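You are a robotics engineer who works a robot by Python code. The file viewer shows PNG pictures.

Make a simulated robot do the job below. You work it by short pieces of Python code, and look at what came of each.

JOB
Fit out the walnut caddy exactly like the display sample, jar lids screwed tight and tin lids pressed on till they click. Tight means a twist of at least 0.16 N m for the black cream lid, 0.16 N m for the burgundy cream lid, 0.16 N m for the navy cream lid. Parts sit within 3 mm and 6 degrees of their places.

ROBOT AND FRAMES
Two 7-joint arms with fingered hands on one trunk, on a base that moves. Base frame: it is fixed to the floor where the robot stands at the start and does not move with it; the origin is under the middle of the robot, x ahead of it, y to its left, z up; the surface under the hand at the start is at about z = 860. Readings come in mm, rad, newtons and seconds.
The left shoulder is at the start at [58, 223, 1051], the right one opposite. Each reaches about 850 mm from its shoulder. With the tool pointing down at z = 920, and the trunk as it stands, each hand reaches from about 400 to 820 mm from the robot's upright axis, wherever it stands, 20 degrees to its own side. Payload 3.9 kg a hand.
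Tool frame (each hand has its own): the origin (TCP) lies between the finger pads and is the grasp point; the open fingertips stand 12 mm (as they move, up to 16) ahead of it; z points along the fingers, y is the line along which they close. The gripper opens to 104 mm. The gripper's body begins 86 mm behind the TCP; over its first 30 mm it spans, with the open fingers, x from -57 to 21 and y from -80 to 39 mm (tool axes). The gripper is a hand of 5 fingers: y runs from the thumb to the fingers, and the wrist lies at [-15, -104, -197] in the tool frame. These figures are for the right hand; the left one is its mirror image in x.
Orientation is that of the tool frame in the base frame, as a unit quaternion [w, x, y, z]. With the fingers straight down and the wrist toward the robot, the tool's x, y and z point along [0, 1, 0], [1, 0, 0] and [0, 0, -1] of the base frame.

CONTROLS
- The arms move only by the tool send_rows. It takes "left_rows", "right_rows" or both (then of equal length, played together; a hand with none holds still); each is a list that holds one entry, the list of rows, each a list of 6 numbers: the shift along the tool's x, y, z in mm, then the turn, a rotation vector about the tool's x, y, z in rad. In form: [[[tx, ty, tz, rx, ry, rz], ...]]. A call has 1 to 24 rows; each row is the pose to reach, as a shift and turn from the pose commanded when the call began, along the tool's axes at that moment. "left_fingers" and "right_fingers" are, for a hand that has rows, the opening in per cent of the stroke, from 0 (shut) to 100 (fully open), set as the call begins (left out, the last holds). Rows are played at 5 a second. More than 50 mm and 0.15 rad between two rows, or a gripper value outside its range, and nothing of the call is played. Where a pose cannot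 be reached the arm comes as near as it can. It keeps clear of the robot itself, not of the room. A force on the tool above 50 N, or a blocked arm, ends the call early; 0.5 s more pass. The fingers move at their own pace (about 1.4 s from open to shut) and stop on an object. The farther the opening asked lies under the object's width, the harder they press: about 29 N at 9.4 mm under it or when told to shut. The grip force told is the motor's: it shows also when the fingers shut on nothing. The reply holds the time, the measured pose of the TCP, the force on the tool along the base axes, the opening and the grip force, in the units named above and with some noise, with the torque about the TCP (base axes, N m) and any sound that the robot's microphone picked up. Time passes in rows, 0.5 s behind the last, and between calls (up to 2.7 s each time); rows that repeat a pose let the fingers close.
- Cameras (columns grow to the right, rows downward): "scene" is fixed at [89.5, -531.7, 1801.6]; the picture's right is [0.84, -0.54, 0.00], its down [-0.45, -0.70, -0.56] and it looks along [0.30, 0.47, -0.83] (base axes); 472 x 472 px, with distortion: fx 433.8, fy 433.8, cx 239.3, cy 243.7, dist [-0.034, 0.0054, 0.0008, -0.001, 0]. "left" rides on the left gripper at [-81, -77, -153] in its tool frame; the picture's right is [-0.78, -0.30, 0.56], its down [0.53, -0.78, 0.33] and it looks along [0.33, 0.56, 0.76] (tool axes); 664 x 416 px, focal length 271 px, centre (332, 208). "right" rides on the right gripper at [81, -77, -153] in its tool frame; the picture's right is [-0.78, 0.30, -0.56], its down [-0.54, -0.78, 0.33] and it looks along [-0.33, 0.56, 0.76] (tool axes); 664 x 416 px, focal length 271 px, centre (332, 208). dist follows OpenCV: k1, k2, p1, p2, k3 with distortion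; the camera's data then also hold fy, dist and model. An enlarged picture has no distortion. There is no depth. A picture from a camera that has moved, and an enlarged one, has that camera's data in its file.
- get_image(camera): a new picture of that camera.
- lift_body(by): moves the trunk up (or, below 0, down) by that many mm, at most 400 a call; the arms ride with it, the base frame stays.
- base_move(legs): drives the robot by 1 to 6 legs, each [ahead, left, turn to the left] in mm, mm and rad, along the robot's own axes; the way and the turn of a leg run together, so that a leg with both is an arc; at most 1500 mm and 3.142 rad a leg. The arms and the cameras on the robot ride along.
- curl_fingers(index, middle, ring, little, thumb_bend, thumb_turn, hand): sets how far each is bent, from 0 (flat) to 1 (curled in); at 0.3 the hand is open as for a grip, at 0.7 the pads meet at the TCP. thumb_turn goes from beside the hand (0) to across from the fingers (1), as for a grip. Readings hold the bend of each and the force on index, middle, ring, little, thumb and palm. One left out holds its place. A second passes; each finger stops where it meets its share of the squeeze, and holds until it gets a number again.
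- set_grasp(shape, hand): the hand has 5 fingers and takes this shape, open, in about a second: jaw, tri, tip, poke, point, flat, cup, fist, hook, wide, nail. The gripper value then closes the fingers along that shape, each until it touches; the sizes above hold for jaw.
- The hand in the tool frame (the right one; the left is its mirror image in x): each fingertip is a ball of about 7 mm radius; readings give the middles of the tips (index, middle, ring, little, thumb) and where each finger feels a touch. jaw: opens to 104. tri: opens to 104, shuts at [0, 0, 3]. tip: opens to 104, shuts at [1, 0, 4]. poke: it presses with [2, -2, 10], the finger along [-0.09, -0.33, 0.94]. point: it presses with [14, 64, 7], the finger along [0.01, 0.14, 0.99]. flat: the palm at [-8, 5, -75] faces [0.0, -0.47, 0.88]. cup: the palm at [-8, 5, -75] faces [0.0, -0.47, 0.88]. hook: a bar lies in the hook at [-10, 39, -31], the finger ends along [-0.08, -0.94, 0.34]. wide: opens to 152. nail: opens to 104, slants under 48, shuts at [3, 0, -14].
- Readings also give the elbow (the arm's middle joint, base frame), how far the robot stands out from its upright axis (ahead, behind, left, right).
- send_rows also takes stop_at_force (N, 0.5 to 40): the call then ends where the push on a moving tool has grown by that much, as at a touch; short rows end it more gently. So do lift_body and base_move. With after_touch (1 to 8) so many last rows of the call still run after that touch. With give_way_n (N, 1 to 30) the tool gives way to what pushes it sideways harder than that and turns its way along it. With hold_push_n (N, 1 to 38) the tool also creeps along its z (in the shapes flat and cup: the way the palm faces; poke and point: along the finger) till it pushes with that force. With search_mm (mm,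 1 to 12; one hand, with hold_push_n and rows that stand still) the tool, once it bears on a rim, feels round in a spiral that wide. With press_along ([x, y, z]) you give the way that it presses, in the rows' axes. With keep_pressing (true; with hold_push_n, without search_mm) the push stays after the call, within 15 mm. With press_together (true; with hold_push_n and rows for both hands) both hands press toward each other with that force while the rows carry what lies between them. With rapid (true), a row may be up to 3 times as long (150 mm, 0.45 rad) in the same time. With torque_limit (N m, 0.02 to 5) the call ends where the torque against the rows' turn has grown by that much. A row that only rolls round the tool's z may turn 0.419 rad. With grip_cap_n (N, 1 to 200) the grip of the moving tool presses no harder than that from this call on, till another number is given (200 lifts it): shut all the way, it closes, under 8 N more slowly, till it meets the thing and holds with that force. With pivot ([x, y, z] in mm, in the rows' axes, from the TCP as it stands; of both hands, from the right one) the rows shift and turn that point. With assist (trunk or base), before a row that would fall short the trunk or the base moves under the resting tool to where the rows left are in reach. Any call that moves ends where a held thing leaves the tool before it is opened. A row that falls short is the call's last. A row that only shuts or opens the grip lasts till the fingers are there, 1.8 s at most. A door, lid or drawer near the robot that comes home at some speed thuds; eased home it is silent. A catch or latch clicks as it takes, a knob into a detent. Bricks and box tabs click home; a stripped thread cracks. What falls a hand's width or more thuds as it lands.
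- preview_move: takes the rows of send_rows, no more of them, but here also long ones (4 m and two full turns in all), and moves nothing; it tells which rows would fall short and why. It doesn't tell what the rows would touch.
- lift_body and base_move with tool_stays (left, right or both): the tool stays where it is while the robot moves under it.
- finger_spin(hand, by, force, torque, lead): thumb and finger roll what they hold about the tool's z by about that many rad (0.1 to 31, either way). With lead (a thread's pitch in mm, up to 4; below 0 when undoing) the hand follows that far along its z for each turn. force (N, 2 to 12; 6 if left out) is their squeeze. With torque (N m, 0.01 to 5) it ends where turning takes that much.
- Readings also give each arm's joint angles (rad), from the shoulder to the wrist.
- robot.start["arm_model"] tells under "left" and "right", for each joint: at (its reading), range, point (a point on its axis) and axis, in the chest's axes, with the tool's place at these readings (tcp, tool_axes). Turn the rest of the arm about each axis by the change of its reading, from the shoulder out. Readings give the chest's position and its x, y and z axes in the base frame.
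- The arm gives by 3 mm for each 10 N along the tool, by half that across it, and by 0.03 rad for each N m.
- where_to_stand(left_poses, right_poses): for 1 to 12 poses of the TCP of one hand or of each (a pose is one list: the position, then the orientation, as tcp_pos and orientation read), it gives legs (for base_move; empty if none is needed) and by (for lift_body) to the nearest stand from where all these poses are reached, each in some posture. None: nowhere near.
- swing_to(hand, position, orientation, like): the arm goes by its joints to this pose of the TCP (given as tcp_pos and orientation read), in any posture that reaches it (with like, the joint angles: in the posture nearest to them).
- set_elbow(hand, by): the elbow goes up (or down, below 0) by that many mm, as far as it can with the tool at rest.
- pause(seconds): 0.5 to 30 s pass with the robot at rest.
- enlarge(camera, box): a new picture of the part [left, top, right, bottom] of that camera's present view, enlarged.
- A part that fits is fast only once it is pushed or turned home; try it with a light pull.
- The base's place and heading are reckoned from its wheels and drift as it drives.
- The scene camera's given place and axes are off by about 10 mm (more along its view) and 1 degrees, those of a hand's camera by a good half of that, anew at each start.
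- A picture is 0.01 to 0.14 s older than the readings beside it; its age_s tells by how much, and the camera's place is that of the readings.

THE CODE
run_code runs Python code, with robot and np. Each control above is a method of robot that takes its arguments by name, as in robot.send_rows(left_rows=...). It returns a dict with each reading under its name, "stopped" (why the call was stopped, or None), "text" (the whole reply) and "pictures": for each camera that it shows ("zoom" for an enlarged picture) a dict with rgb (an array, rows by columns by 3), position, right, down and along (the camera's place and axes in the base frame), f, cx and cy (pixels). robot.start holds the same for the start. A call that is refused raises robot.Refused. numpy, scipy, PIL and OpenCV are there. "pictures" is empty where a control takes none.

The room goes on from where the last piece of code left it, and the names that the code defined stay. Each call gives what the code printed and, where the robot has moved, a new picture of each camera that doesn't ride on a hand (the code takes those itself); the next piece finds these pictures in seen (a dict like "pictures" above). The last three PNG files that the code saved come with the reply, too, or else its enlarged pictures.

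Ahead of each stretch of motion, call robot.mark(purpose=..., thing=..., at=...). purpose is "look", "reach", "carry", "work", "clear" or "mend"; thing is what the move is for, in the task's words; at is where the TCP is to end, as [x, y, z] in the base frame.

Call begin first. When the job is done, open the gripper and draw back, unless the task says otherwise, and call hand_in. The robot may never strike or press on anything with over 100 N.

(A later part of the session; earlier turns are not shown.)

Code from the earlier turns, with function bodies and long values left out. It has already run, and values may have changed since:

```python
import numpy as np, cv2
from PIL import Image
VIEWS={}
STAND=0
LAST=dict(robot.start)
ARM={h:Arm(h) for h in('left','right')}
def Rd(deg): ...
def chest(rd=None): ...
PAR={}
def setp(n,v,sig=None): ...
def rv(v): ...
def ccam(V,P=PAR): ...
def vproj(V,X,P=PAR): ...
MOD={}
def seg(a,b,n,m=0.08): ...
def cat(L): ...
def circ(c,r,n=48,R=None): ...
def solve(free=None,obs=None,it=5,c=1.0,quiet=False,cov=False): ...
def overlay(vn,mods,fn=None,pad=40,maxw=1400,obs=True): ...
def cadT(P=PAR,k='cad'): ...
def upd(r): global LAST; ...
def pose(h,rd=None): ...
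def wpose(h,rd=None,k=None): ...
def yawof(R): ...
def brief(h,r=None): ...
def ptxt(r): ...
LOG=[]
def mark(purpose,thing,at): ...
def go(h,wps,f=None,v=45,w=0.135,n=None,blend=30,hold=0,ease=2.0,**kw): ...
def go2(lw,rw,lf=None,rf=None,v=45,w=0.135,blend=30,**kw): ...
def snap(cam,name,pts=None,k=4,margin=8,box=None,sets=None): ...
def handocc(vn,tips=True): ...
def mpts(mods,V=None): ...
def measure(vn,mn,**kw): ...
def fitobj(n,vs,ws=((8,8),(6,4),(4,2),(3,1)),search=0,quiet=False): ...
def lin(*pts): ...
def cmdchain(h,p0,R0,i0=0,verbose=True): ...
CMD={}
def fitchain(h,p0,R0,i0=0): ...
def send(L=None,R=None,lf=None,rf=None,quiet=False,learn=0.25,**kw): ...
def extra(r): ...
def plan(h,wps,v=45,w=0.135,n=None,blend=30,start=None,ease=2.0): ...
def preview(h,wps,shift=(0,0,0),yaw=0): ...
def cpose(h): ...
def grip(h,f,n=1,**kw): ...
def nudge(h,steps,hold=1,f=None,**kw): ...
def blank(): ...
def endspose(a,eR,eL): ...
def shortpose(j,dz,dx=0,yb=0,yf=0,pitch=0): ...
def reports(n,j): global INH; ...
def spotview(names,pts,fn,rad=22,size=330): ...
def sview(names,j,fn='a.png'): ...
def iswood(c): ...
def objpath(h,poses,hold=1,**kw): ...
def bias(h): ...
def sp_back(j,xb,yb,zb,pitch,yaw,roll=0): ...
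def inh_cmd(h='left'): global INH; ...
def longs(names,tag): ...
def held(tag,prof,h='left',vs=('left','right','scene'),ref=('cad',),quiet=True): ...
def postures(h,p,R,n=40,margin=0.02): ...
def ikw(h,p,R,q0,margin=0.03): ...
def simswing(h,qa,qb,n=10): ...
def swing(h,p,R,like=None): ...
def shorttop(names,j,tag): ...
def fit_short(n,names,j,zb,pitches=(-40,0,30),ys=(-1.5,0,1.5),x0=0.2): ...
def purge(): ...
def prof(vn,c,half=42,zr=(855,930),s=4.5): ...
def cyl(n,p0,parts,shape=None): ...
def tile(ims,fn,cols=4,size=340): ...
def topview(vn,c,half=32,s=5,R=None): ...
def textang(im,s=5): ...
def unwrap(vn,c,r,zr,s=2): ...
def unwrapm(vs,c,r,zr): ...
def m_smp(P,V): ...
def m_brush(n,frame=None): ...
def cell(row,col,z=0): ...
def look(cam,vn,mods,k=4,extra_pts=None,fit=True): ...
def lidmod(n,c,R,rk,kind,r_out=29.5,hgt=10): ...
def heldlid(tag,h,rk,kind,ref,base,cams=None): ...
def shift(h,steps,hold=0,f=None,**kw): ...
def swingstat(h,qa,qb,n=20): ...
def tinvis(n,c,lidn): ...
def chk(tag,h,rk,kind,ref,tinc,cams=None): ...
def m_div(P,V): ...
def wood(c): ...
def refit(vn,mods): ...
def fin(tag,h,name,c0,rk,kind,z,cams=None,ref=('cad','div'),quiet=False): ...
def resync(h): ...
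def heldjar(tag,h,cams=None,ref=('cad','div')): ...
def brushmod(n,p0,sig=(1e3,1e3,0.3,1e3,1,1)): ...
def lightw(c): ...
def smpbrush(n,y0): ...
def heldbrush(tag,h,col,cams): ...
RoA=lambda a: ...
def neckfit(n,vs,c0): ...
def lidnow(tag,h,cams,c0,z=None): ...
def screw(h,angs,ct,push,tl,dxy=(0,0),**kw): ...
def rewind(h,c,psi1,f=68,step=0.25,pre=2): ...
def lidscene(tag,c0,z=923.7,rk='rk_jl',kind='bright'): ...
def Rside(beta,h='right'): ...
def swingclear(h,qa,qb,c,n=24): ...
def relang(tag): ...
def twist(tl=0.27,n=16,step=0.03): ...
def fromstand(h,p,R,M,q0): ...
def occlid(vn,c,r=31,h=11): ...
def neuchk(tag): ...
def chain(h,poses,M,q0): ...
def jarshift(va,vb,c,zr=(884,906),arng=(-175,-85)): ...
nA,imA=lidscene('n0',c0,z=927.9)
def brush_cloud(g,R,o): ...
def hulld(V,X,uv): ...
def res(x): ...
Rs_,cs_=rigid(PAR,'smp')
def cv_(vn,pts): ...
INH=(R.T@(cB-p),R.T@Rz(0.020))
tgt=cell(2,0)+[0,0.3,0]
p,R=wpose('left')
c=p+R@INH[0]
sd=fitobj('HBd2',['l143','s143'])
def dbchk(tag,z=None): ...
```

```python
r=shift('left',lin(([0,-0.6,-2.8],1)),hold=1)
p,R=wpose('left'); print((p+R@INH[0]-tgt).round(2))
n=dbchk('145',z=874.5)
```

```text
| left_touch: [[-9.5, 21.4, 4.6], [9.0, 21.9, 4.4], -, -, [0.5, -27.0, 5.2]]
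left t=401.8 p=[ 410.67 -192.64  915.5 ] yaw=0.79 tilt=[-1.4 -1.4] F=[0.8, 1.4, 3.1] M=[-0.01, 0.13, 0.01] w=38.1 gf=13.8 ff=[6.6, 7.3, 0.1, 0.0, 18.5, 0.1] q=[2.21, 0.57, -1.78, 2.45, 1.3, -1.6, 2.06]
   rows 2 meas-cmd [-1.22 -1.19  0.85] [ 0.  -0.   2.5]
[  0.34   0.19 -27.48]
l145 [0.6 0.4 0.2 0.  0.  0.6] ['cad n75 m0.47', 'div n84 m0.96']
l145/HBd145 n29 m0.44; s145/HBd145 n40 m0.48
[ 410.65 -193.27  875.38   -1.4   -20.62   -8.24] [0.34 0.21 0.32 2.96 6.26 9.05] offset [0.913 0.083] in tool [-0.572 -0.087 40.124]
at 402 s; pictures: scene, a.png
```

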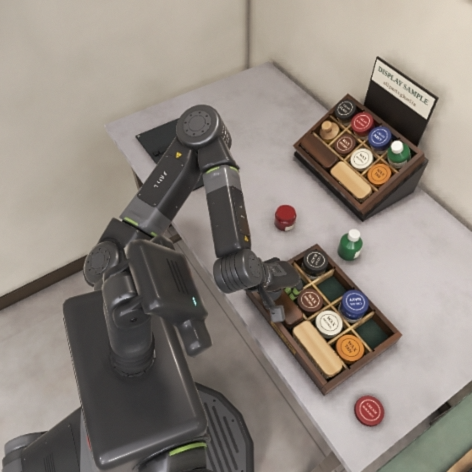

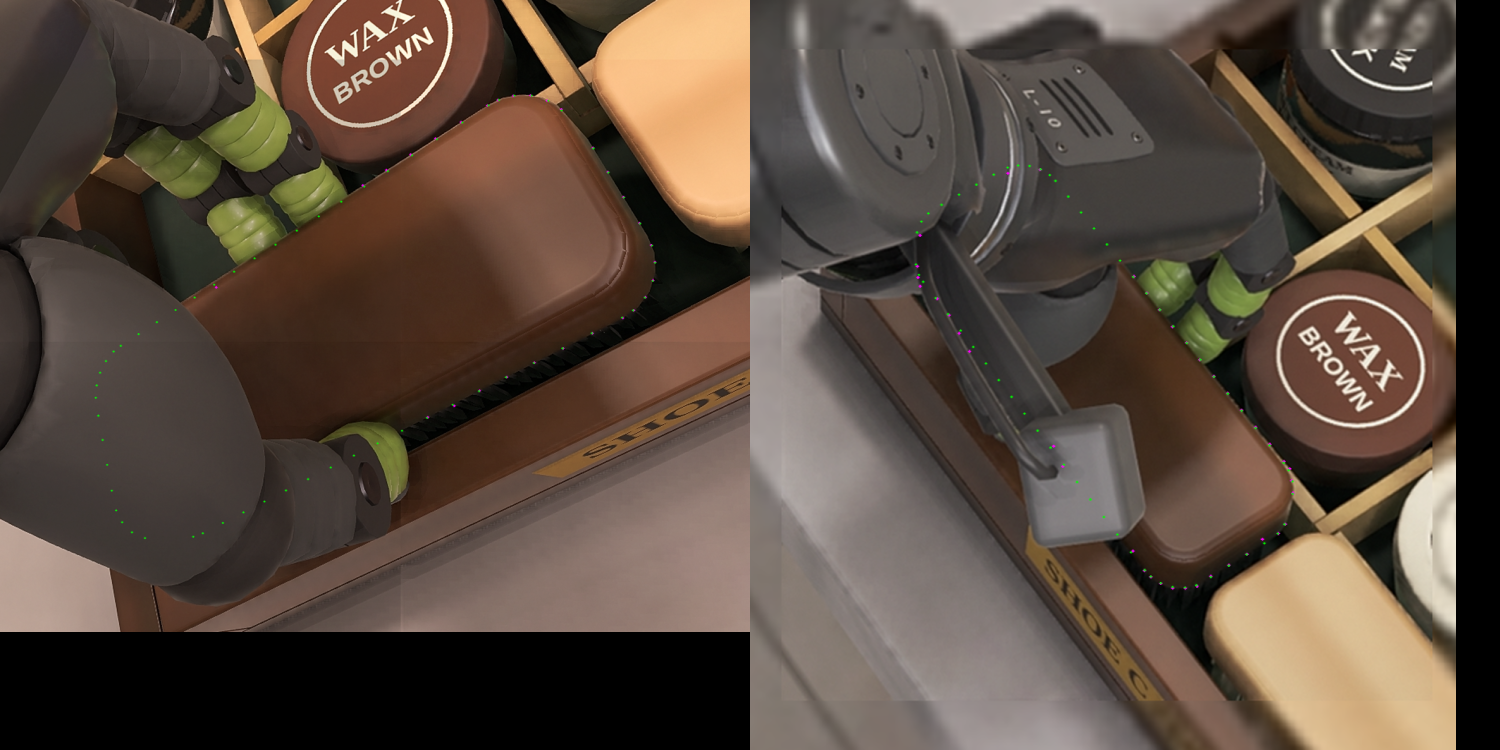

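```python
brief('left'); brief('right'); print(STAND, cpose('left')[0], LAST['time'])
cN=np.array([545.3,-292.6,926.4]); psi=72
Rg=Rd(psi); gp=cN-Rg@np.array([0,-1.0,0])+[0,0,-1.8]; print(gp)
p,R=wpose('left')
wps=[(p+[0,0,36],Rd(3)),([480,-250,958],Rd(40)),(gp+[0,0,30],Rg),(gp,Rg)]
print(ptxt(preview('left',wps)))
q=np.array(LAST['left_joint angles']); c,Rc=chest(); s=plan('left',wps,v=40); print(len(s))
for i,(pp,RR) in enumerate(s):
    q,e=ARM['left'].ik(Rc.T@(pp-c),Rc.T@RR,q,margin=0.03,it=100)
    if i%2==0 or i==len(s)-1: print(i,pp.round(0),round(yawof(RR)),q.round(2),round(e,4))
```

```text
left t=401.8 p=[ 410.67 -192.64  915.5 ] yaw=0.79 tilt=[-1.4 -1.4] F=[0.8, 1.4, 3.1] M=[-0.01, 0.13, 0.01] w=38.1 gf=13.8 ff=[6.6, 7.3, 0.1, 0.0, 18.5, 0.1] q=[2.21, 0.57, -1.78, 2.45, 1.3, -1.6, 2.06]
right t=401.8 p=[ 544.89 -622.37 1061.  ] yaw=-30.56 tilt=[1353.5 -794. ] F=[-0.2, -0.2, -0.1] M=[0.05, 0.01, 0.0] w=76.8 gf=0.0 ff=[0.1, 0.0, 0.1, 0.1, 0.0, 0.0] q=[2.31, 1.4, -2.26, 1.81, 0.67, 0.22, 2.53]
3 [ 411.9   -191.454  914.65 ] 401.8
[ 545.609 -291.649  924.6  ]
every row is in reach
13
0 [ 412. -189.  922.] 1 [ 2.22  0.58 -1.77  2.44  1.32 -1.6   2.04] 0.0004
2 [ 424. -201.  953.] 10 [ 2.28  0.5  -1.72  2.31  1.45 -1.67  2.11] 0.0
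4 [ 453. -225.  955.] 25 [ 2.26  0.36 -1.76  2.1   1.52 -1.76  2.27] 0.0
6 [ 482. -248.  958.] 41 [ 2.24  0.22 -1.79  1.85  1.6  -1.84  2.39] 0.0
8 [ 514. -268.  956.] 56 [ 2.2   0.1  -1.83  1.57  1.66 -1.91  2.48] 0.0
10 [ 544. -287.  953.] 71 [ 2.14 -0.03 -1.87  1.25  1.72 -1.98  2.54] 0.0001
12 [ 546. -289.  925.] 72 [ 2.1  -0.04 -1.9   1.25  1.7  -1.95  2.58] 0.0002
at 402 s; pictures: scene
```

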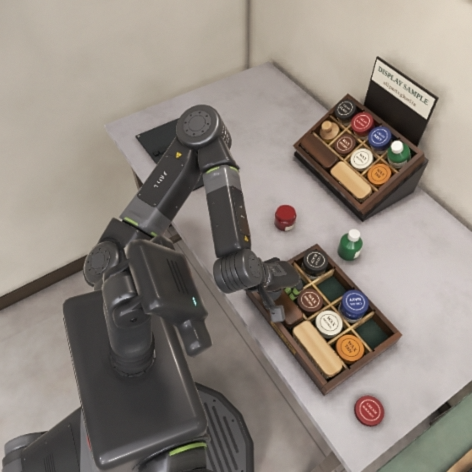

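```python
mark('clear','dark brush',[411,-193,917])
r=shift('left',lin(([-0.8,-0.5,1.6],1)),hold=1,f=68)
mark('reach','navy cream lid',gp)
p,R=wpose('left')
wps=[(p+[0,0,36],Rd(4)),([480,-250,958],Rd(40)),(gp+[0,0,32],Rg),(gp,Rg)]
r=go('left',wps,v=28,w=0.14,blend=22,learn=0)
```

```text
| left_touch: [-, -, -, -, [-2.1, -36.6, 12.1]]
left t=402.7 p=[ 409.27 -193.44  916.1 ] yaw=0.79 tilt=[0. 0.] F=[1.0, -0.3, 1.1] M=[-0.02, 0.05, -0.02] w=47.5 gf=0.1 ff=[0.0, 0.0, 0.0, 0.0, 1.8, 0.0] q=[2.21, 0.56, -1.78, 2.45, 1.3, -1.6, 2.06]
   rows 2 meas-cmd [-1.82 -1.49 -0.15] [1.4 1.4 2.5]
left t=406.7 p=[ 545.85 -293.08  924.7 ] yaw=71.76 tilt=[0. 0.] F=[0.7, 0.0, 0.4] M=[0.0, 0.0, 0.01] w=70.3 gf=0.1 ff=[0.1, 0.1, 0.1, 0.0, 0.0, 0.0] q=[2.08, -0.02, -1.86, 1.27, 1.67, -1.97, 2.59]
   rows 13 meas-cmd [ 0.25 -1.43  0.1 ] [ 0.   0.  -4.2]
at 407 s; pictures: scene
```

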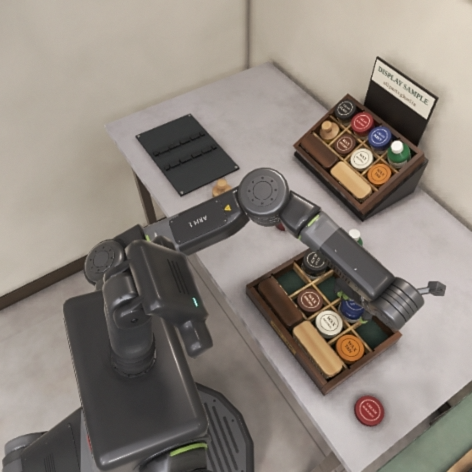

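```python
c0=cell(0,2)
n,vs=lidnow('146','left',('left','scene'),c0,z=926.4)
brushmod('FBD',np.r_[tgt[:2],874,15,0,0],gk='brgd')
snap('scene','s146b',mpts(['FBD']),k=6)
sd=fitobj('FBD',['s146b'],search=8); print(PAR['FBD'].round(2),sd['FBD'].round(2),'offset',PAR['FBD'][:2]-tgt[:2])
tile([overlay('s146b',['FBD'],pad=100)],'b.png',cols=1,size=800)
```

```text
l146 [-0.4 -1.2 -0.6 -0.3 -0.  -0. ] ['cad n63 m0.28', 'div n25 m0.72']
l146/HL146 n48 m0.29; s146/HL146 n33 m0.53
HL146 [ 545.14 -293.01  926.72  -10.87   -7.76] in tool [ 0.69 -0.16 -2.02] offset [0.93 0.18] text [np.float64(61.0), np.float64(150.0)]
s146b/FBD n52 m0.61
[ 410.95 -195.53  873.92   12.86   -0.      0.03] [0.14 0.17 0.29 2.36 0.99 1.  ] offset [ 1.208 -2.174]
at 407 s; pictures: a.png, b.png
```

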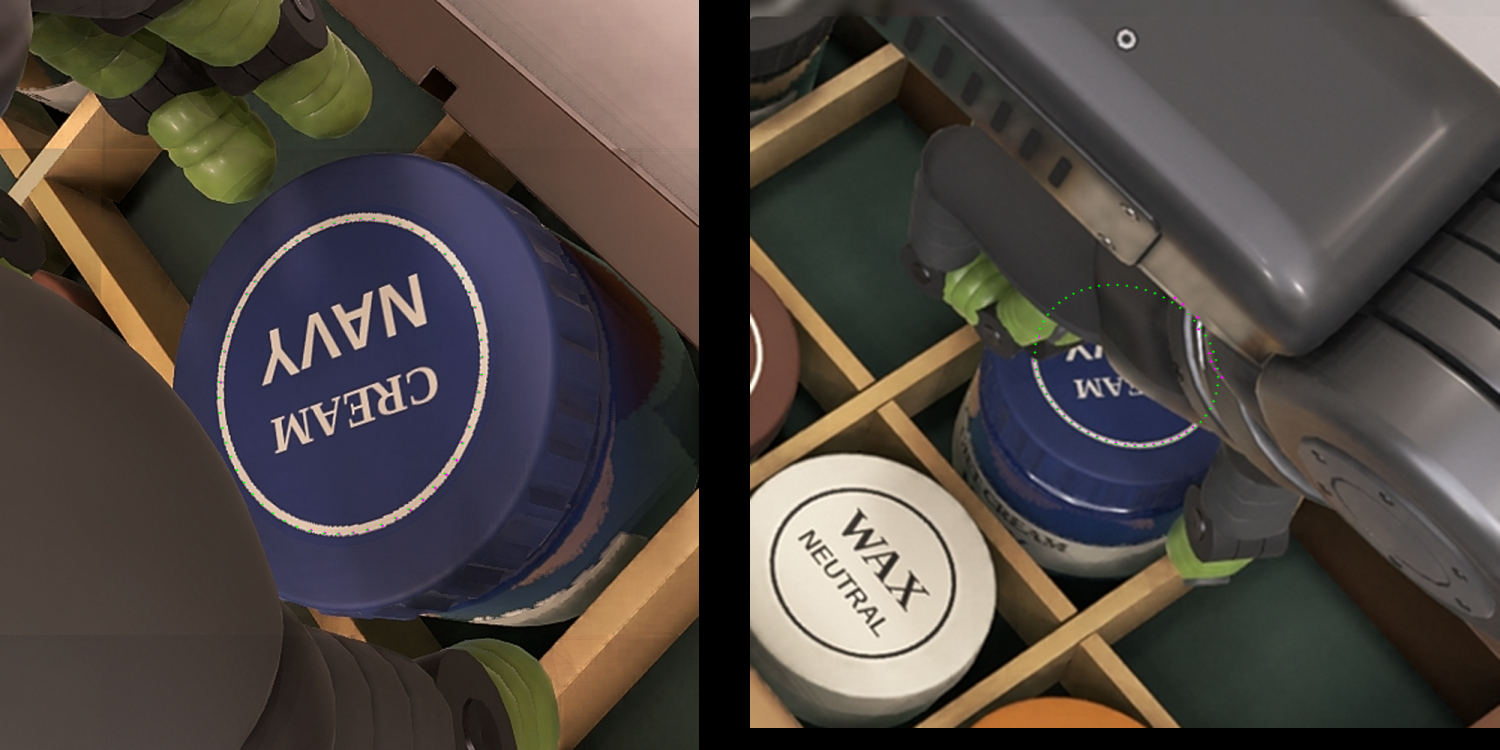

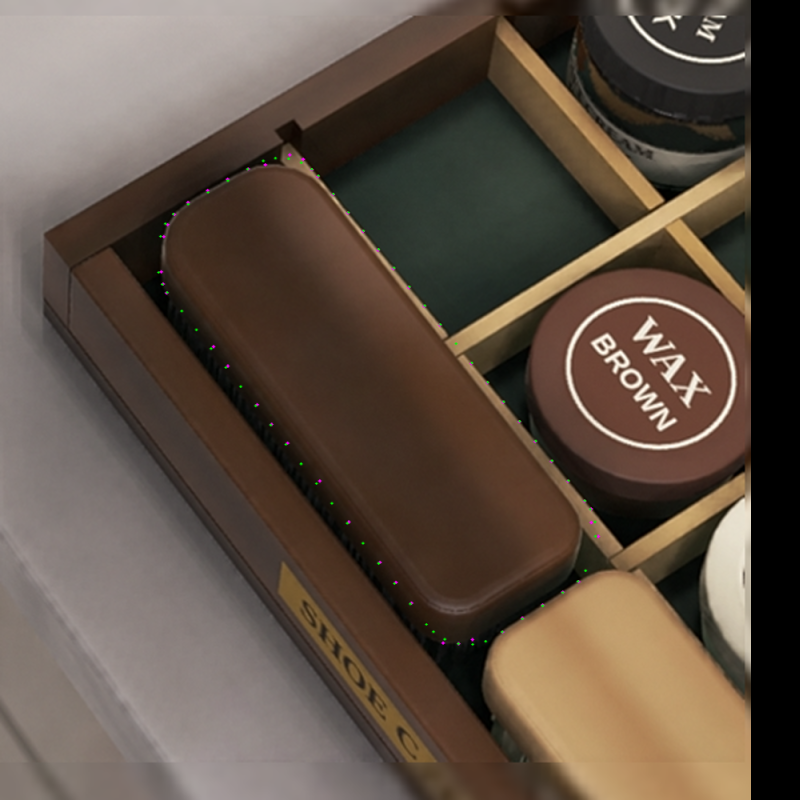

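```python
def ortho_local(vn,R,c,z,xr,yr,s=5,gain=1.5):
    xs=np.arange(xr[1],xr[0],-1/s); ys=np.arange(yr[1],yr[0],-1/s); Y,X=np.meshgrid(ys,xs)
    P=np.stack([X,Y,np.full_like(X,z)],-1)@R.T+c; V=VIEWS[vn]; uv=vproj(V,P).astype(np.float32)
    im=np.clip(cv2.remap(V['rgb'],uv[...,0],uv[...,1],cv2.INTER_CUBIC).astype(float)*gain,0,255).astype(np.uint8)
    return im
Rc,cc=cadT()
snap('scene','s147',np.r_[mpts(['FBD']),mpts(['FBL2'])],k=6)
ims=[ortho_local('s147',Rc,cc,9,(-100,-38),(-140,140)),ortho_local('s142',Rs_,cs_,9,(-100,-38),(-140,140))]
for im in ims:
    for y in(131.5,2.5,-2.5,-131.5): u=int((140-y)*5); cv2.line(im,(u,0),(u,im.shape[0]),(0,255,255),1)
    for x in(-46,-92): v=int((-38-x)*5); cv2.line(im,(0,v),(im.shape[1],v),(0,255,255),1)
Image.fromarray(np.concatenate(ims,0)).save('a.png')
```

```text
at 407 s; pictures: a.png
```

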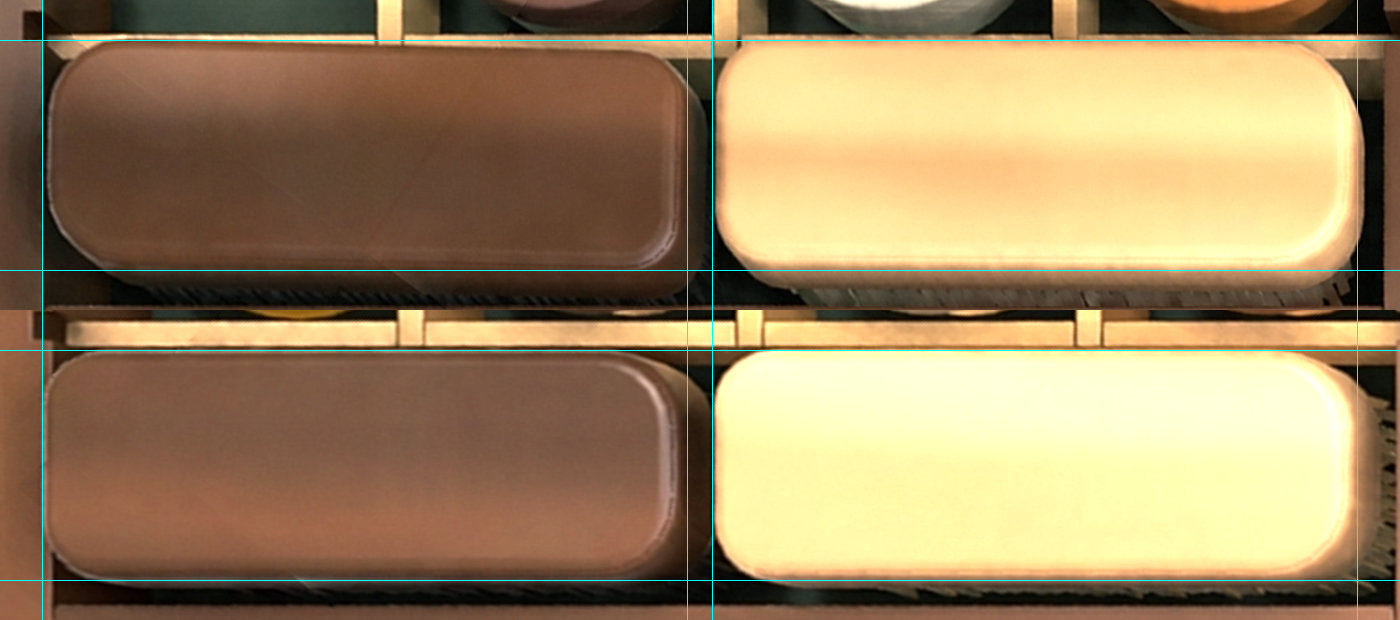

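```python
mark('work','navy cream lid',[545,-293,921])
r=grip('left',0,5,grip_cap_n=20,learn=0)
if r['left_finger_force']<19 or sum(r['left_finger forces'])<34: r=grip('left',0,2,learn=0)
n,vs=lidnow('148','left',('left',),c0,z=926.4)
```

```text
| left_touch: [[-8.4, 27.2, 4.8], [8.6, 27.9, 2.9], -, -, [-1.5, -30.0, 3.1]]
left t=409.5 p=[ 543.95 -292.47  924.8 ] yaw=71.76 tilt=[-2.3 -1.7] F=[-0.6, 0.4, 1.9] M=[-0.1, 0.03, 0.0] w=48.6 gf=19.9 ff=[10.1, 9.6, 0.0, 0.1, 19.0, 0.1] q=[2.08, -0.02, -1.86, 1.27, 1.67, -1.97, 2.6]
   rows 5 meas-cmd [-1.65 -0.83  0.2 ] [-2.3 -1.7 -4.2]
l148 [-0.6 -1.3  0.1 -0.  -0.4 -0.3] ['cad n82 m0.38', 'div n29 m0.49']
l148/HL148 n39 m0.08
HL148 [ 544.1  -291.98  924.18   19.79    2.18] in tool [0.02 0.51 0.62] offset [-0.12  1.2 ] text [np.float64(61.5)]
at 409 s; pictures: scene, a.png
```

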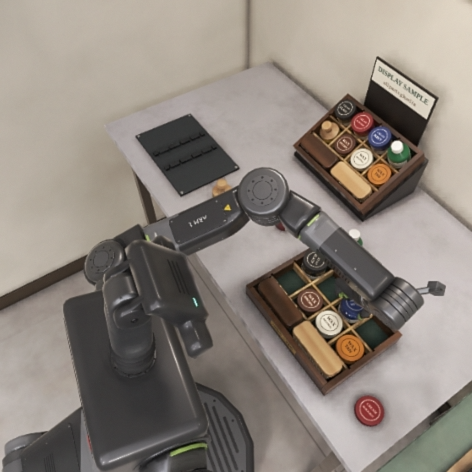

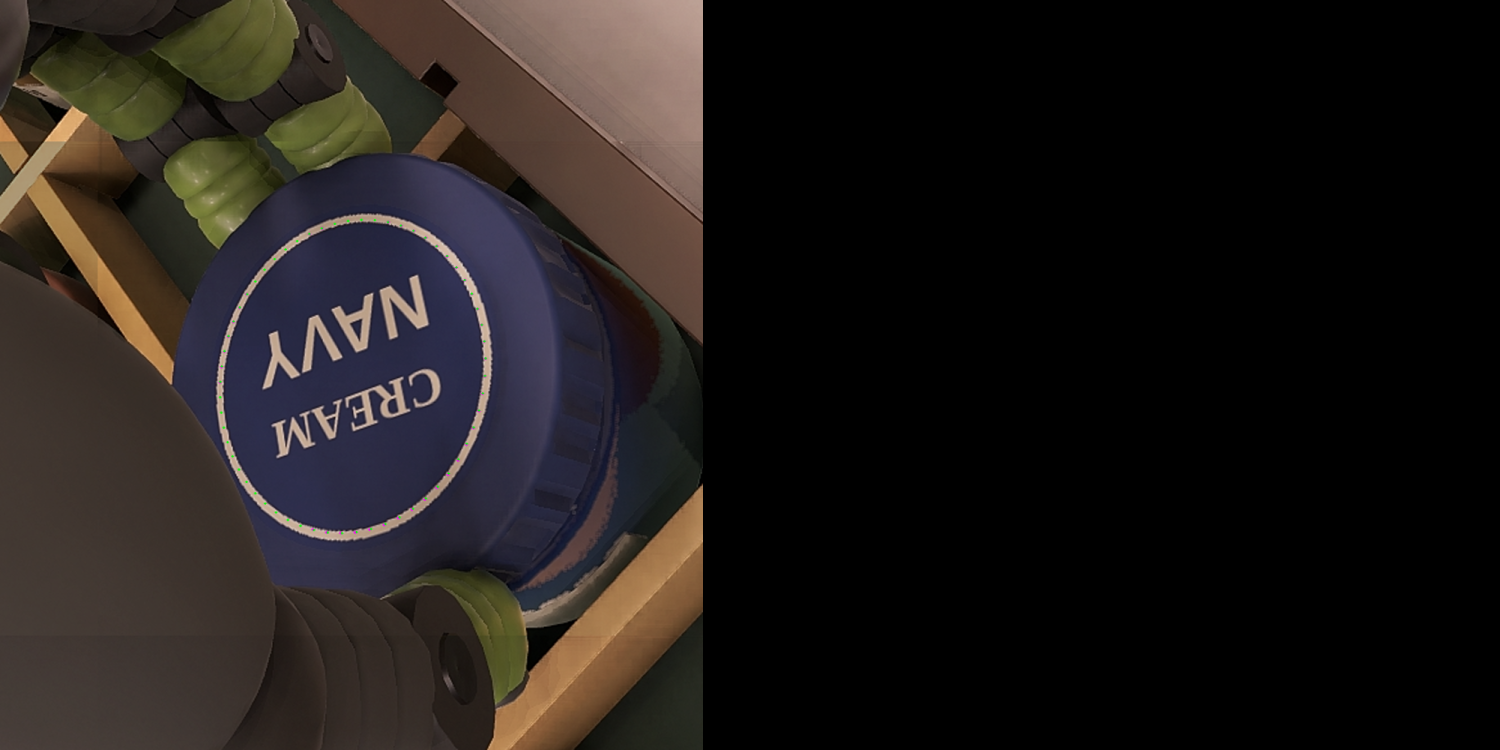

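```python
def roll(h,angs,push,tl,**kw):
    """pure roll about the tool's z (clockwise from above)"""
    if push: kw['hold_push_n']=push
    if tl: kw['torque_limit']=tl
    a={h+'_rows':[[[0,0,0,0,0,float(x)] for x in angs]]}
    r=upd(robot.send_rows(**a,**kw)); LOG.append((a,kw,{k:v for k,v in r.items() if k!='pictures'})); extra(r); brief(h)
    p,Rm=pose(h); F=np.array(r[h+'_force'],float); pc,Rc_=CMD[h]
    if r['stopped']: print('STOPPED',r['stopped']); CMD[h]=(p,Rm)
    else: CMD[h]=(np.r_[pc[:2],p[2]-0.3*F[2]] if push else pc,Rc_@rv([0,0,angs[-1]]))
    return r
angs=np.cumsum([0.08,0.16]+[0.2]*15+[0.17,0.14,0.12,0.1,0.1,0.1,0.08]); print(np.degrees(angs[-1]),len(angs))
r=roll('left',angs,10,0.11)
```

```text
232.0479070279835 24
  | left_touch: [[-8.0, 27.4, 3.7], [8.1, 26.6, 2.5], -, -, [-1.4, -29.9, 1.9]]
  | stopped in row 24 (left hand): the torque grew by the amount asked; the commanded pose is now the measured one
left t=415.1 p=[ 543.95 -293.97  921.5 ] yaw=-159.15 tilt=[-3.3  2.3] F=[-0.2, -0.7, 0.6] M=[0.01, 0.01, 0.0] w=47.2 gf=20.1 ff=[10.7, 9.6, 0.0, 0.1, 19.2, 0.1] q=[1.74, 0.14, -1.35, 0.89, 2.1, -1.89, -1.7]
STOPPED stopped in row 24 (left hand): the torque grew by the amount asked; the commanded pose is now the measured one
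at 415 s; pictures: scene
```

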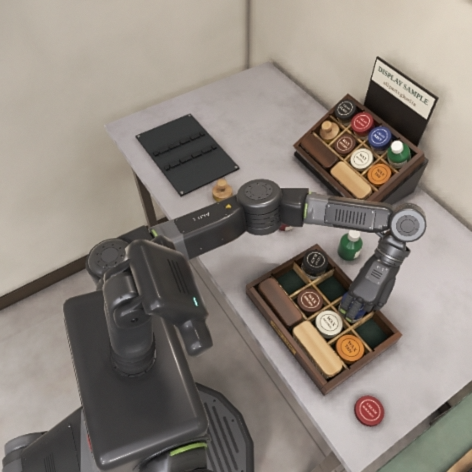

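```python
n,vs=lidnow('149','left',('left','scene'),c0,z=923.8)
n2,imC=lidscene('149b',c0,z=923.8)
Image.fromarray(np.concatenate([imA,imC],0)).save('b.png')
```

```text
l149 [ 1.6  0.3 -0.1 -0.9  2.   0.8] ['cad n60 m0.60', 'div n62 m0.32']
l149/HL149 n43 m0.26; s149/HL149 n15 m0.42
HL149 [ 545.73 -292.35  922.4    -2.14   -7.11] in tool [-0.88 -2.24 -0.91] offset [1.51 0.84] text [np.float64(12.0), np.float64(105.0)]
s149b/LS149b n16 m0.28
LS149b [ 545.67 -292.63  923.8     0.27   -0.24] offset [1.46 0.56] text 105.0
at 415 s; pictures: a.png, b.png
```

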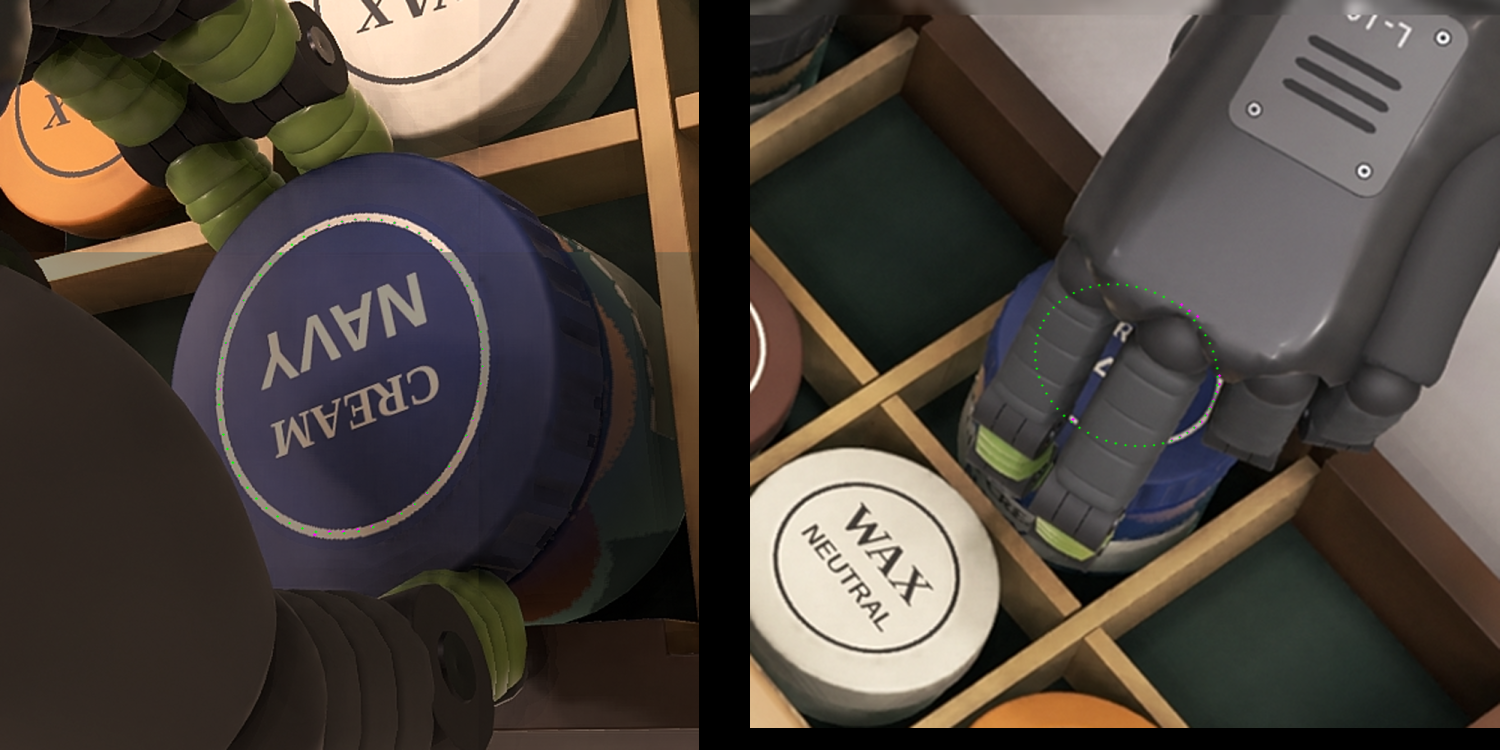

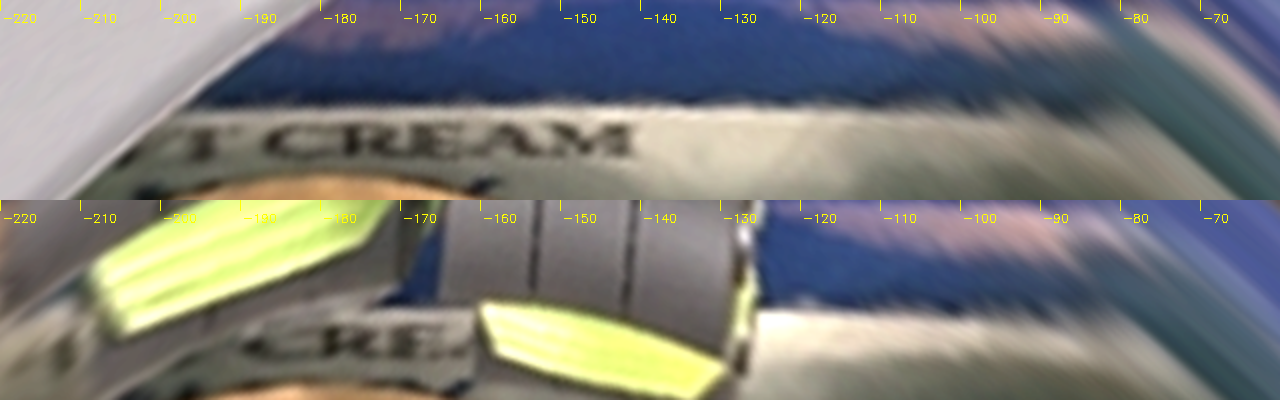

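```python
p,R=wpose('left')
cV=np.array([554,-296,1049.]); beta=58
Lw=[(p+[0.6,0,45],Rd(-155)),(np.r_[cV[:2],1047],Rd(-108))]
Rr=Rside(beta); zb=Rr[:,2]; cb=cV-[0,0,34.5]
Rw=[(cb-zb*190+[40,-30,25],Rr),(cb-zb*77,Rr)]
print(ptxt(preview('left',Lw))); print(ptxt(preview('right',Rw+[(cb-2*zb,Rr)])))
c,Rc=chest()
for h,w_ in(('left',Lw),('right',Rw+[(cb-2*zb,Rr)])):
    q=np.array(LAST[h+'_joint angles']); s=plan(h,w_,v=25); print(h,len(s))
    for i,(pp,RR) in enumerate(s):
        q,e=ARM[h].ik(Rc.T@(pp-c),Rc.T@RR,q,margin=0.03,it=100)
        print(i,pp.round(0),q.round(2),round(e,4),(c+Rc@ARM[h].fk(q)[2][3]).round(0))
```

```text
every row is in reach
every row is in reach
left 10
0 [ 545. -291.  927.] [ 1.76  0.13 -1.35  0.87  2.1  -1.89 -1.69] 0.0003 [ 448.  -45. 1070.]
1 [ 545. -291.  943.] [ 1.78  0.13 -1.34  0.87  2.12 -1.9  -1.65] 0.0009 [ 448.  -44. 1078.]
2 [ 545. -291.  968.] [ 1.82  0.14 -1.32  0.87  2.14 -1.9  -1.58] 0.0 [ 447.  -41. 1091.]
3 [ 547. -292.  983.] [ 1.83  0.18 -1.31  0.92  2.15 -1.83 -1.44] 0.0 [ 447.  -28. 1096.]
4 [ 549. -292.  996.] [ 1.85  0.22 -1.3   0.97  2.16 -1.76 -1.31] 0.0 [ 447.  -14. 1102.]
5 [ 550. -292. 1009.] [ 1.87  0.26 -1.3   1.03  2.16 -1.69 -1.17] 0.0 [ 446.   -1. 1108.]
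6 [ 552. -293. 1022.] [ 1.89  0.3  -1.3   1.08  2.15 -1.62 -1.04] 0.0 [ 444.   11. 1115.]
7 [ 553. -293. 1035.] [ 1.92  0.33 -1.3   1.13  2.13 -1.56 -0.9 ] 0.0 [ 441.   22. 1122.]
8 [ 554. -293. 1044.] [ 1.94  0.35 -1.31  1.16  2.12 -1.52 -0.81] 0.0 [ 439.   29. 1128.]
9 [ 555. -293. 1047.] [ 1.95  0.36 -1.31  1.17  2.11 -1.5  -0.78] 0.0003 [ 439.   31. 1130.]
right 16
0 [ 544. -613. 1060.] [ 2.28  1.4  -2.22  1.83  0.7   0.2   2.49] 0.0001 [  57. -778. 1084.]
1 [ 538. -597. 1057.] [ 2.17  1.42 -2.09  1.9   0.83  0.14  2.34] 0.0002 [  53. -779. 1076.]
2 [ 529. -574. 1054.] [ 1.75  1.45 -1.65  1.99  1.27  0.05  1.85] 0.001 [  49. -780. 1056.]
3 [ 520. -551. 1050.] [ 1.87  1.45 -1.8   2.07  2.3   0.11  0.82] 0.0009 [  49. -780. 1061.]
4 [ 511. -528. 1046.] [ 2.03  1.43 -1.98  2.16  2.52  0.2   0.6 ] 0.0005 [  52. -779. 1068.]
5 [ 503. -504. 1043.] [ 2.07  1.41 -2.05  2.23  2.62  0.3   0.5 ] 0.0003 [  57. -779. 1071.]
6 [ 498. -480. 1038.] [ 2.08  1.37 -2.08  2.29  2.67  0.4   0.45] 0.0001 [  71. -778. 1076.]
7 [ 499. -456. 1034.] [ 2.06  1.29 -2.09  2.32  2.69  0.51  0.43] 0.0 [  94. -775. 1082.]
8 [ 503. -431. 1029.] [ 2.04  1.21 -2.09  2.34  2.7   0.61  0.43] 0.0 [ 121. -769. 1088.]
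9 [ 506. -407. 1024.] [ 2.01  1.12 -2.09  2.35  2.72  0.72  0.42] 0.0 [ 149. -761. 1092.]
10 [ 510. -383. 1019.] [ 1.99  1.02 -2.08  2.35  2.74  0.81  0.42] 0.0 [ 178. -749. 1095.]
11 [ 517. -359. 1016.] [ 1.97  0.92 -2.07  2.33  2.77  0.89  0.41] 0.0 [ 207. -734. 1097.]
12 [ 528. -337. 1015.] [ 1.95  0.83 -2.05  2.3   2.8   0.95  0.41] 0.0 [ 233. -717. 1100.]
13 [ 541. -315. 1014.] [ 1.94  0.74 -2.03  2.25  2.83  0.99  0.41] 0.0 [ 257. -698. 1102.]
14 [ 550. -300. 1014.] [ 2.07  0.61 -2.17  2.21  2.83  1.04  0.56] 0.001 [ 276. -670. 1138.]
15 [ 554. -295. 1014.] [ 2.15  0.54 -2.26  2.19  2.83  1.08  0.66] 0.0008 [ 283. -651. 1162.]
at 415 s; pictures: scene
```

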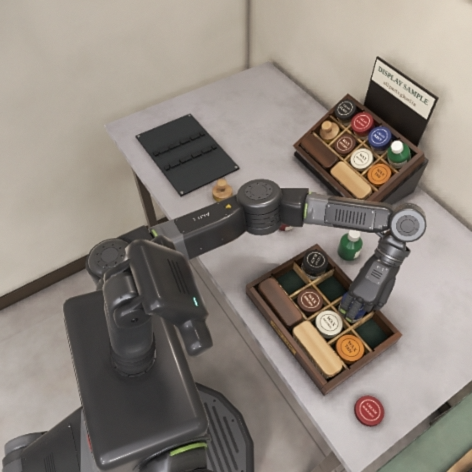

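```python
mark('work','navy cream lid',[554,-296,1047])
INH=(np.array([0,-0.8,-2.2]),np.eye(3))
r=go2(Lw,Rw,rf=72,v=28,blend=25,learn=0)
```

```text
| left_touch: [[-9.3, 27.3, 2.6], [8.2, 27.4, 3.0], -, -, [0.0, -30.0, 2.2]]
left t=418.7 p=[ 555.05 -293.51 1045.7 ] yaw=-107.90 tilt=[-3.5 -9.6] F=[-0.1, -0.4, -1.6] M=[0.02, 0.02, -0.01] w=47.2 gf=19.5 ff=[10.5, 9.3, 0.0, 0.0, 19.1, 0.1] q=[1.95, 0.38, -1.31, 1.2, 2.11, -1.49, -0.77]
   rows 12 meas-cmd [ 1.04  2.5  -1.3 ] [-3.5 -9.6  1.7]
right t=418.7 p=[ 511.83 -361.37 1016.9 ] yaw=-31.98 tilt=[1338.3 -832.3] F=[-1.0, 0.5, 0.2] M=[-0.01, -0.01, 0.02] w=76.8 gf=0.1 ff=[0.1, 0.0, 0.0, 0.0, 0.1, 0.0] q=[2.0, 0.92, -2.11, 2.36, 2.75, 0.92, 0.44]
   rows 12 meas-cmd [-1.36 -0.07  2.4 ] [6.3 0.3 0.3]
at 419 s; pictures: scene
```

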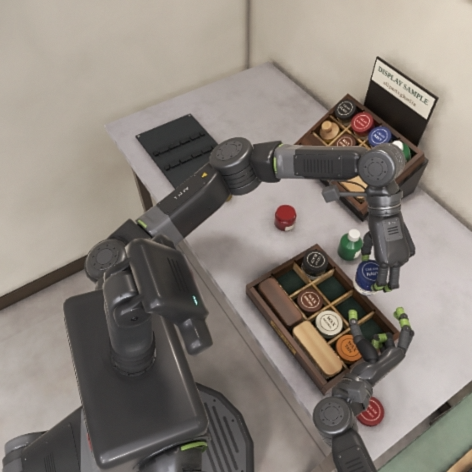

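```python
p,R=wpose('left'); c=p+R@INH[0]
P_=np.r_[circ(c,40,12)[0],circ(c-[0,0,50],40,12)[0]]
snap('left','l150',P_,k=4); handocc('l150'); snap('scene','s150',P_,k=6); snap('right','r150',P_,k=4); handocc('r150')
lidmod('HL150',c,None,'rk_jl','bright'); sd=fitobj('HL150',['l150','s150'],search=15); L=PAR['HL150']
print(L.round(2),sd['HL150'].round(2),'in tool',(R.T@(L[:3]-p)).round(2),'text',textang(topview('l150',L[:3])))
Rj=rv([L[3]/1000,L[4]/1000,0]); nJ=Rj[:,2]
ims=[]
for vn in('l150','s150','r150'):
    V=VIEWS[vn]; im=V['rgb'].copy()
    for dz,r_ in((0,29.5),(-13,29.5),(-18,28.3),(-47,28.3)):
        for u,v in vproj(V,circ(L[:3]+nJ*dz,r_,40,Rj)[0]): cv2.circle(im,(int(u),int(v)),2,(0,255,0),-1)
    uv=vproj(V,P_); a=np.maximum(uv.min(0)-80,0).astype(int); b=(uv.max(0)+80).astype(int); ims.append(Image.fromarray(im[a[1]:b[1],a[0]:b[0]]))
tile(ims,'a.png',cols=3,size=520)
```

```text
l150/HL150 n38 m0.28; s150/HL150 n25 m1.60
[ 553.32 -292.46 1048.42    9.33  -18.65] [0.07 0.08 0.14 4.54 6.79] in tool [-1.94 -0.46 -2.74] text 62.5
Traceback (most recent call last):
  File "code259", line 13, in <module>
    tile(ims,'a.png',cols=3,size=520)
    ~~~~^^^^^^^^^^^^^^^^^^^^^^^^^^^^^
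  File "code90", line 40, in tile
    ims=[cv2.resize(i,(int(i.shape[1]*size/max(i.shape[:2])),int(i.shape[0]*size/max(i.shape[:2]))),interpolation=cv2.INTER_AREA) for i in ims]
                           ^^^^^^^
AttributeError: 'Image' object has no attribute 'shape'. Did you mean: 'save'?
at 419 s; pictures: 2966_zoom.png, 2968_zoom.png, 2969_zoom.png
```

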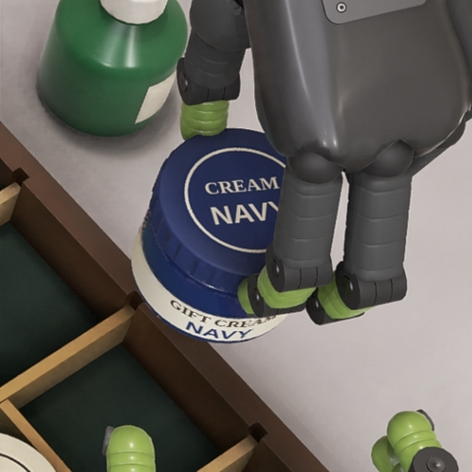

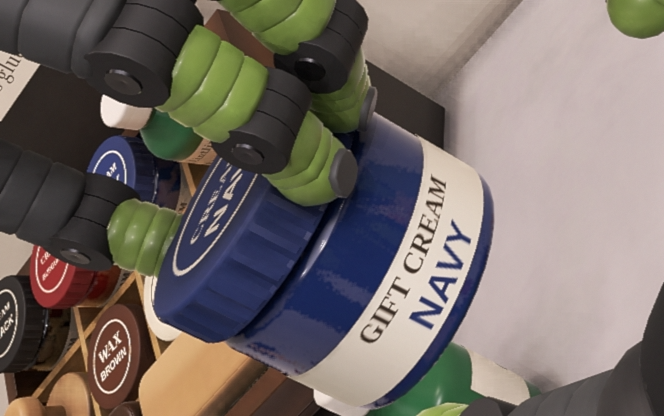

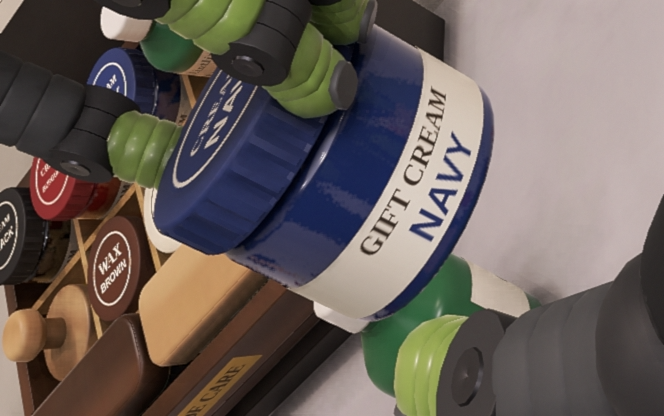

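```python
def jarviews(vs,L,fn='a.png'):
    Rj=rv([L[3]/1000,L[4]/1000,0]); ims=[]; P_=np.r_[circ(L[:3],40,12)[0],circ(L[:3]-[0,0,50],40,12)[0]]
    for vn in vs:
        V=VIEWS[vn]; im=V['rgb'].copy()
        for dz,r_ in((0,PAR['rk_jl'][0]),(-2,29.5),(-13,29.5),(-22,28.3),(-45,28.3)):
            for u,v in vproj(V,circ(L[:3]+Rj[:,2]*dz,r_,40,Rj)[0]): cv2.circle(im,(int(u),int(v)),2,(0,255,0),-1)
        uv=vproj(V,P_); a=np.maximum(uv.min(0)-40,0).astype(int); b=(uv.max(0)+40).astype(int); ims.append(im[a[1]:b[1],a[0]:b[0]])
    tile(ims,fn,cols=len(vs),size=1500//len(vs))
jarviews(['s150','r150'],L)
pr_,Rr_=wpose('right'); print(Rr_.T@(L[:3]-[0,0,34.5]-pr_))
```

```text
[-3.408 -1.295 80.407]
at 419 s; pictures: a.png
```

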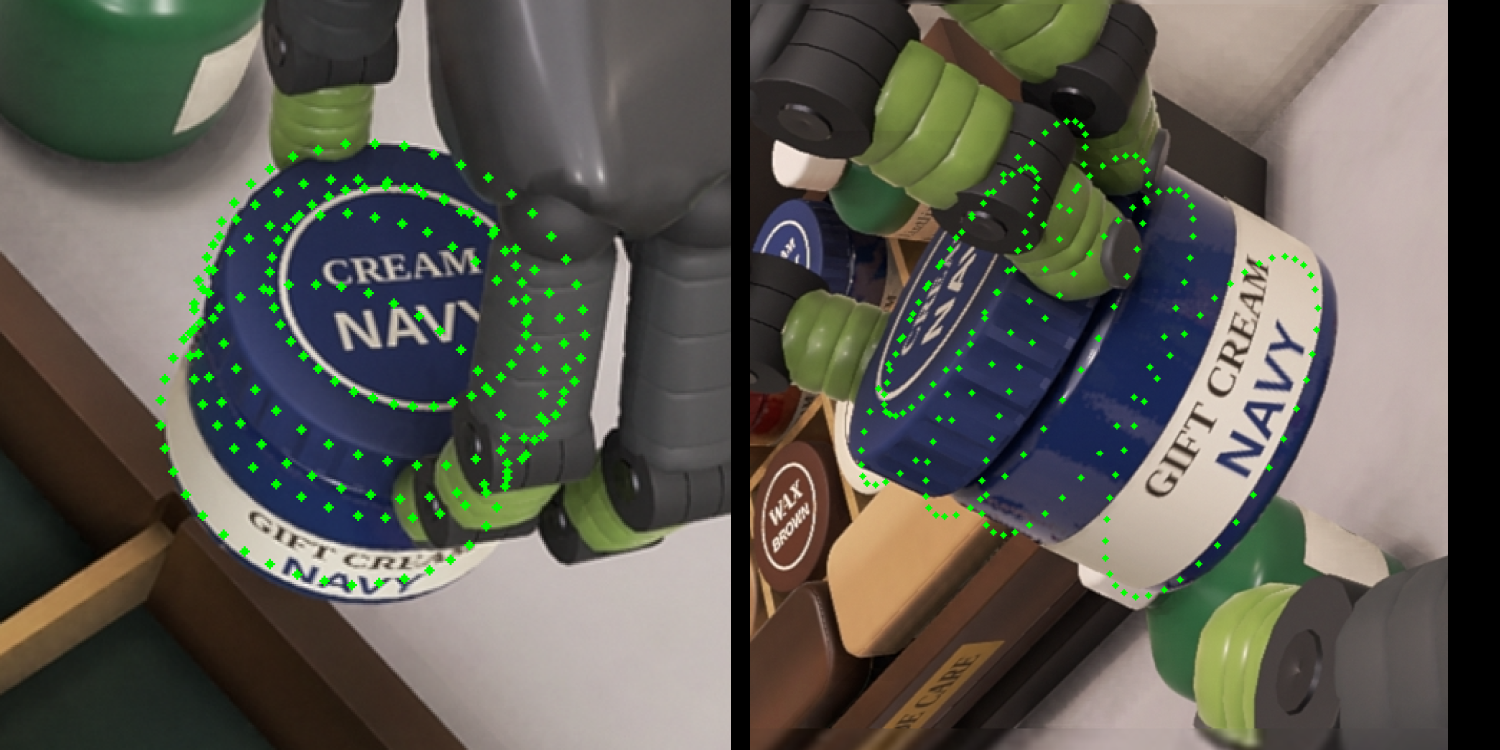

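```python
def jarbody(n,p0):
    setp(n,p0,[1e3,1e3,1e3,15,15])
    def fn(P,V):
        L=P[n]; Rj=rv([L[3]/1000,L[4]/1000,0]); cam=(ccam(V)[0]-L[:3])@Rj if V else np.array([500,0,0.]); a0=np.arctan2(cam[1],cam[0]); D=np.hypot(*cam[:2]); out=[]
        for r_,z0,z1 in((28.3,-44,-22),):
            al=np.arccos(min(r_/D,0.99))
            for s in(-1,1):
                xy=r_*np.array([np.cos(a0+s*al),np.sin(a0+s*al)]); out.append(seg(L[:3]+Rj@np.r_[xy,z0],L[:3]+Rj@np.r_[xy,z1],10,0.05))
        return cat(out)
    MOD[n+'b']=([n],fn,'edge'); MOD[n]=([n],lambda P,V:circ(P[n][:3],P['rk_jl'][0],60,rv([P[n][3]/1000,P[n][4]/1000,0])),'bright')
def jarfit(n,c,vs):
    jarbody(n,np.r_[c,0,0]); pr=[(v,m) for v in vs for m in(n,n+'b')]
    for i,(w,c_) in enumerate(((12,8),(8,4),(5,2),(3,1))):
        for v,m in pr: measure(v,m,w=w,search=20 if i==0 and m==n else 0)
        sd=solve(free=[n],obs=pr,it=5,c=c_,quiet=i<3)
    print(n,PAR[n].round(2),sd[n].round(2)); return PAR[n]
L1=jarfit('JV1',[555.5,-293,1048],['r150']); L2=jarfit('JV2',[555.5,-293,1048],['r150','s150'])
for L_ in(L1,L2): print(Rr_.T@(L_[:3]-[0,0,34.5]-pr_),R.T@(L_[:3]-p))
jarviews(['s150','r150'],L2)
```

```text
r150/JV1 n34 m0.22; r150/JV1b n20 m1.19
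JV1 [ 550.99 -297.29 1051.74    1.33   -4.  ] [0.38 0.36 0.11 3.02 2.57]
r150/JV2 n34 m0.39; r150/JV2b n15 m1.37; s150/JV2 n41 m0.20; s150/JV2b n14 m0.68
JV2 [ 553.29 -294.46 1051.03   -0.23   -5.53] [0.09 0.08 0.06 2.67 2.3 ]
[-0.058 -0.72  75.094] [-2.636  4.851 -6.062]
[-0.785 -0.262 78.704] [-1.322  1.456 -5.34 ]
at 419 s; pictures: a.png
```

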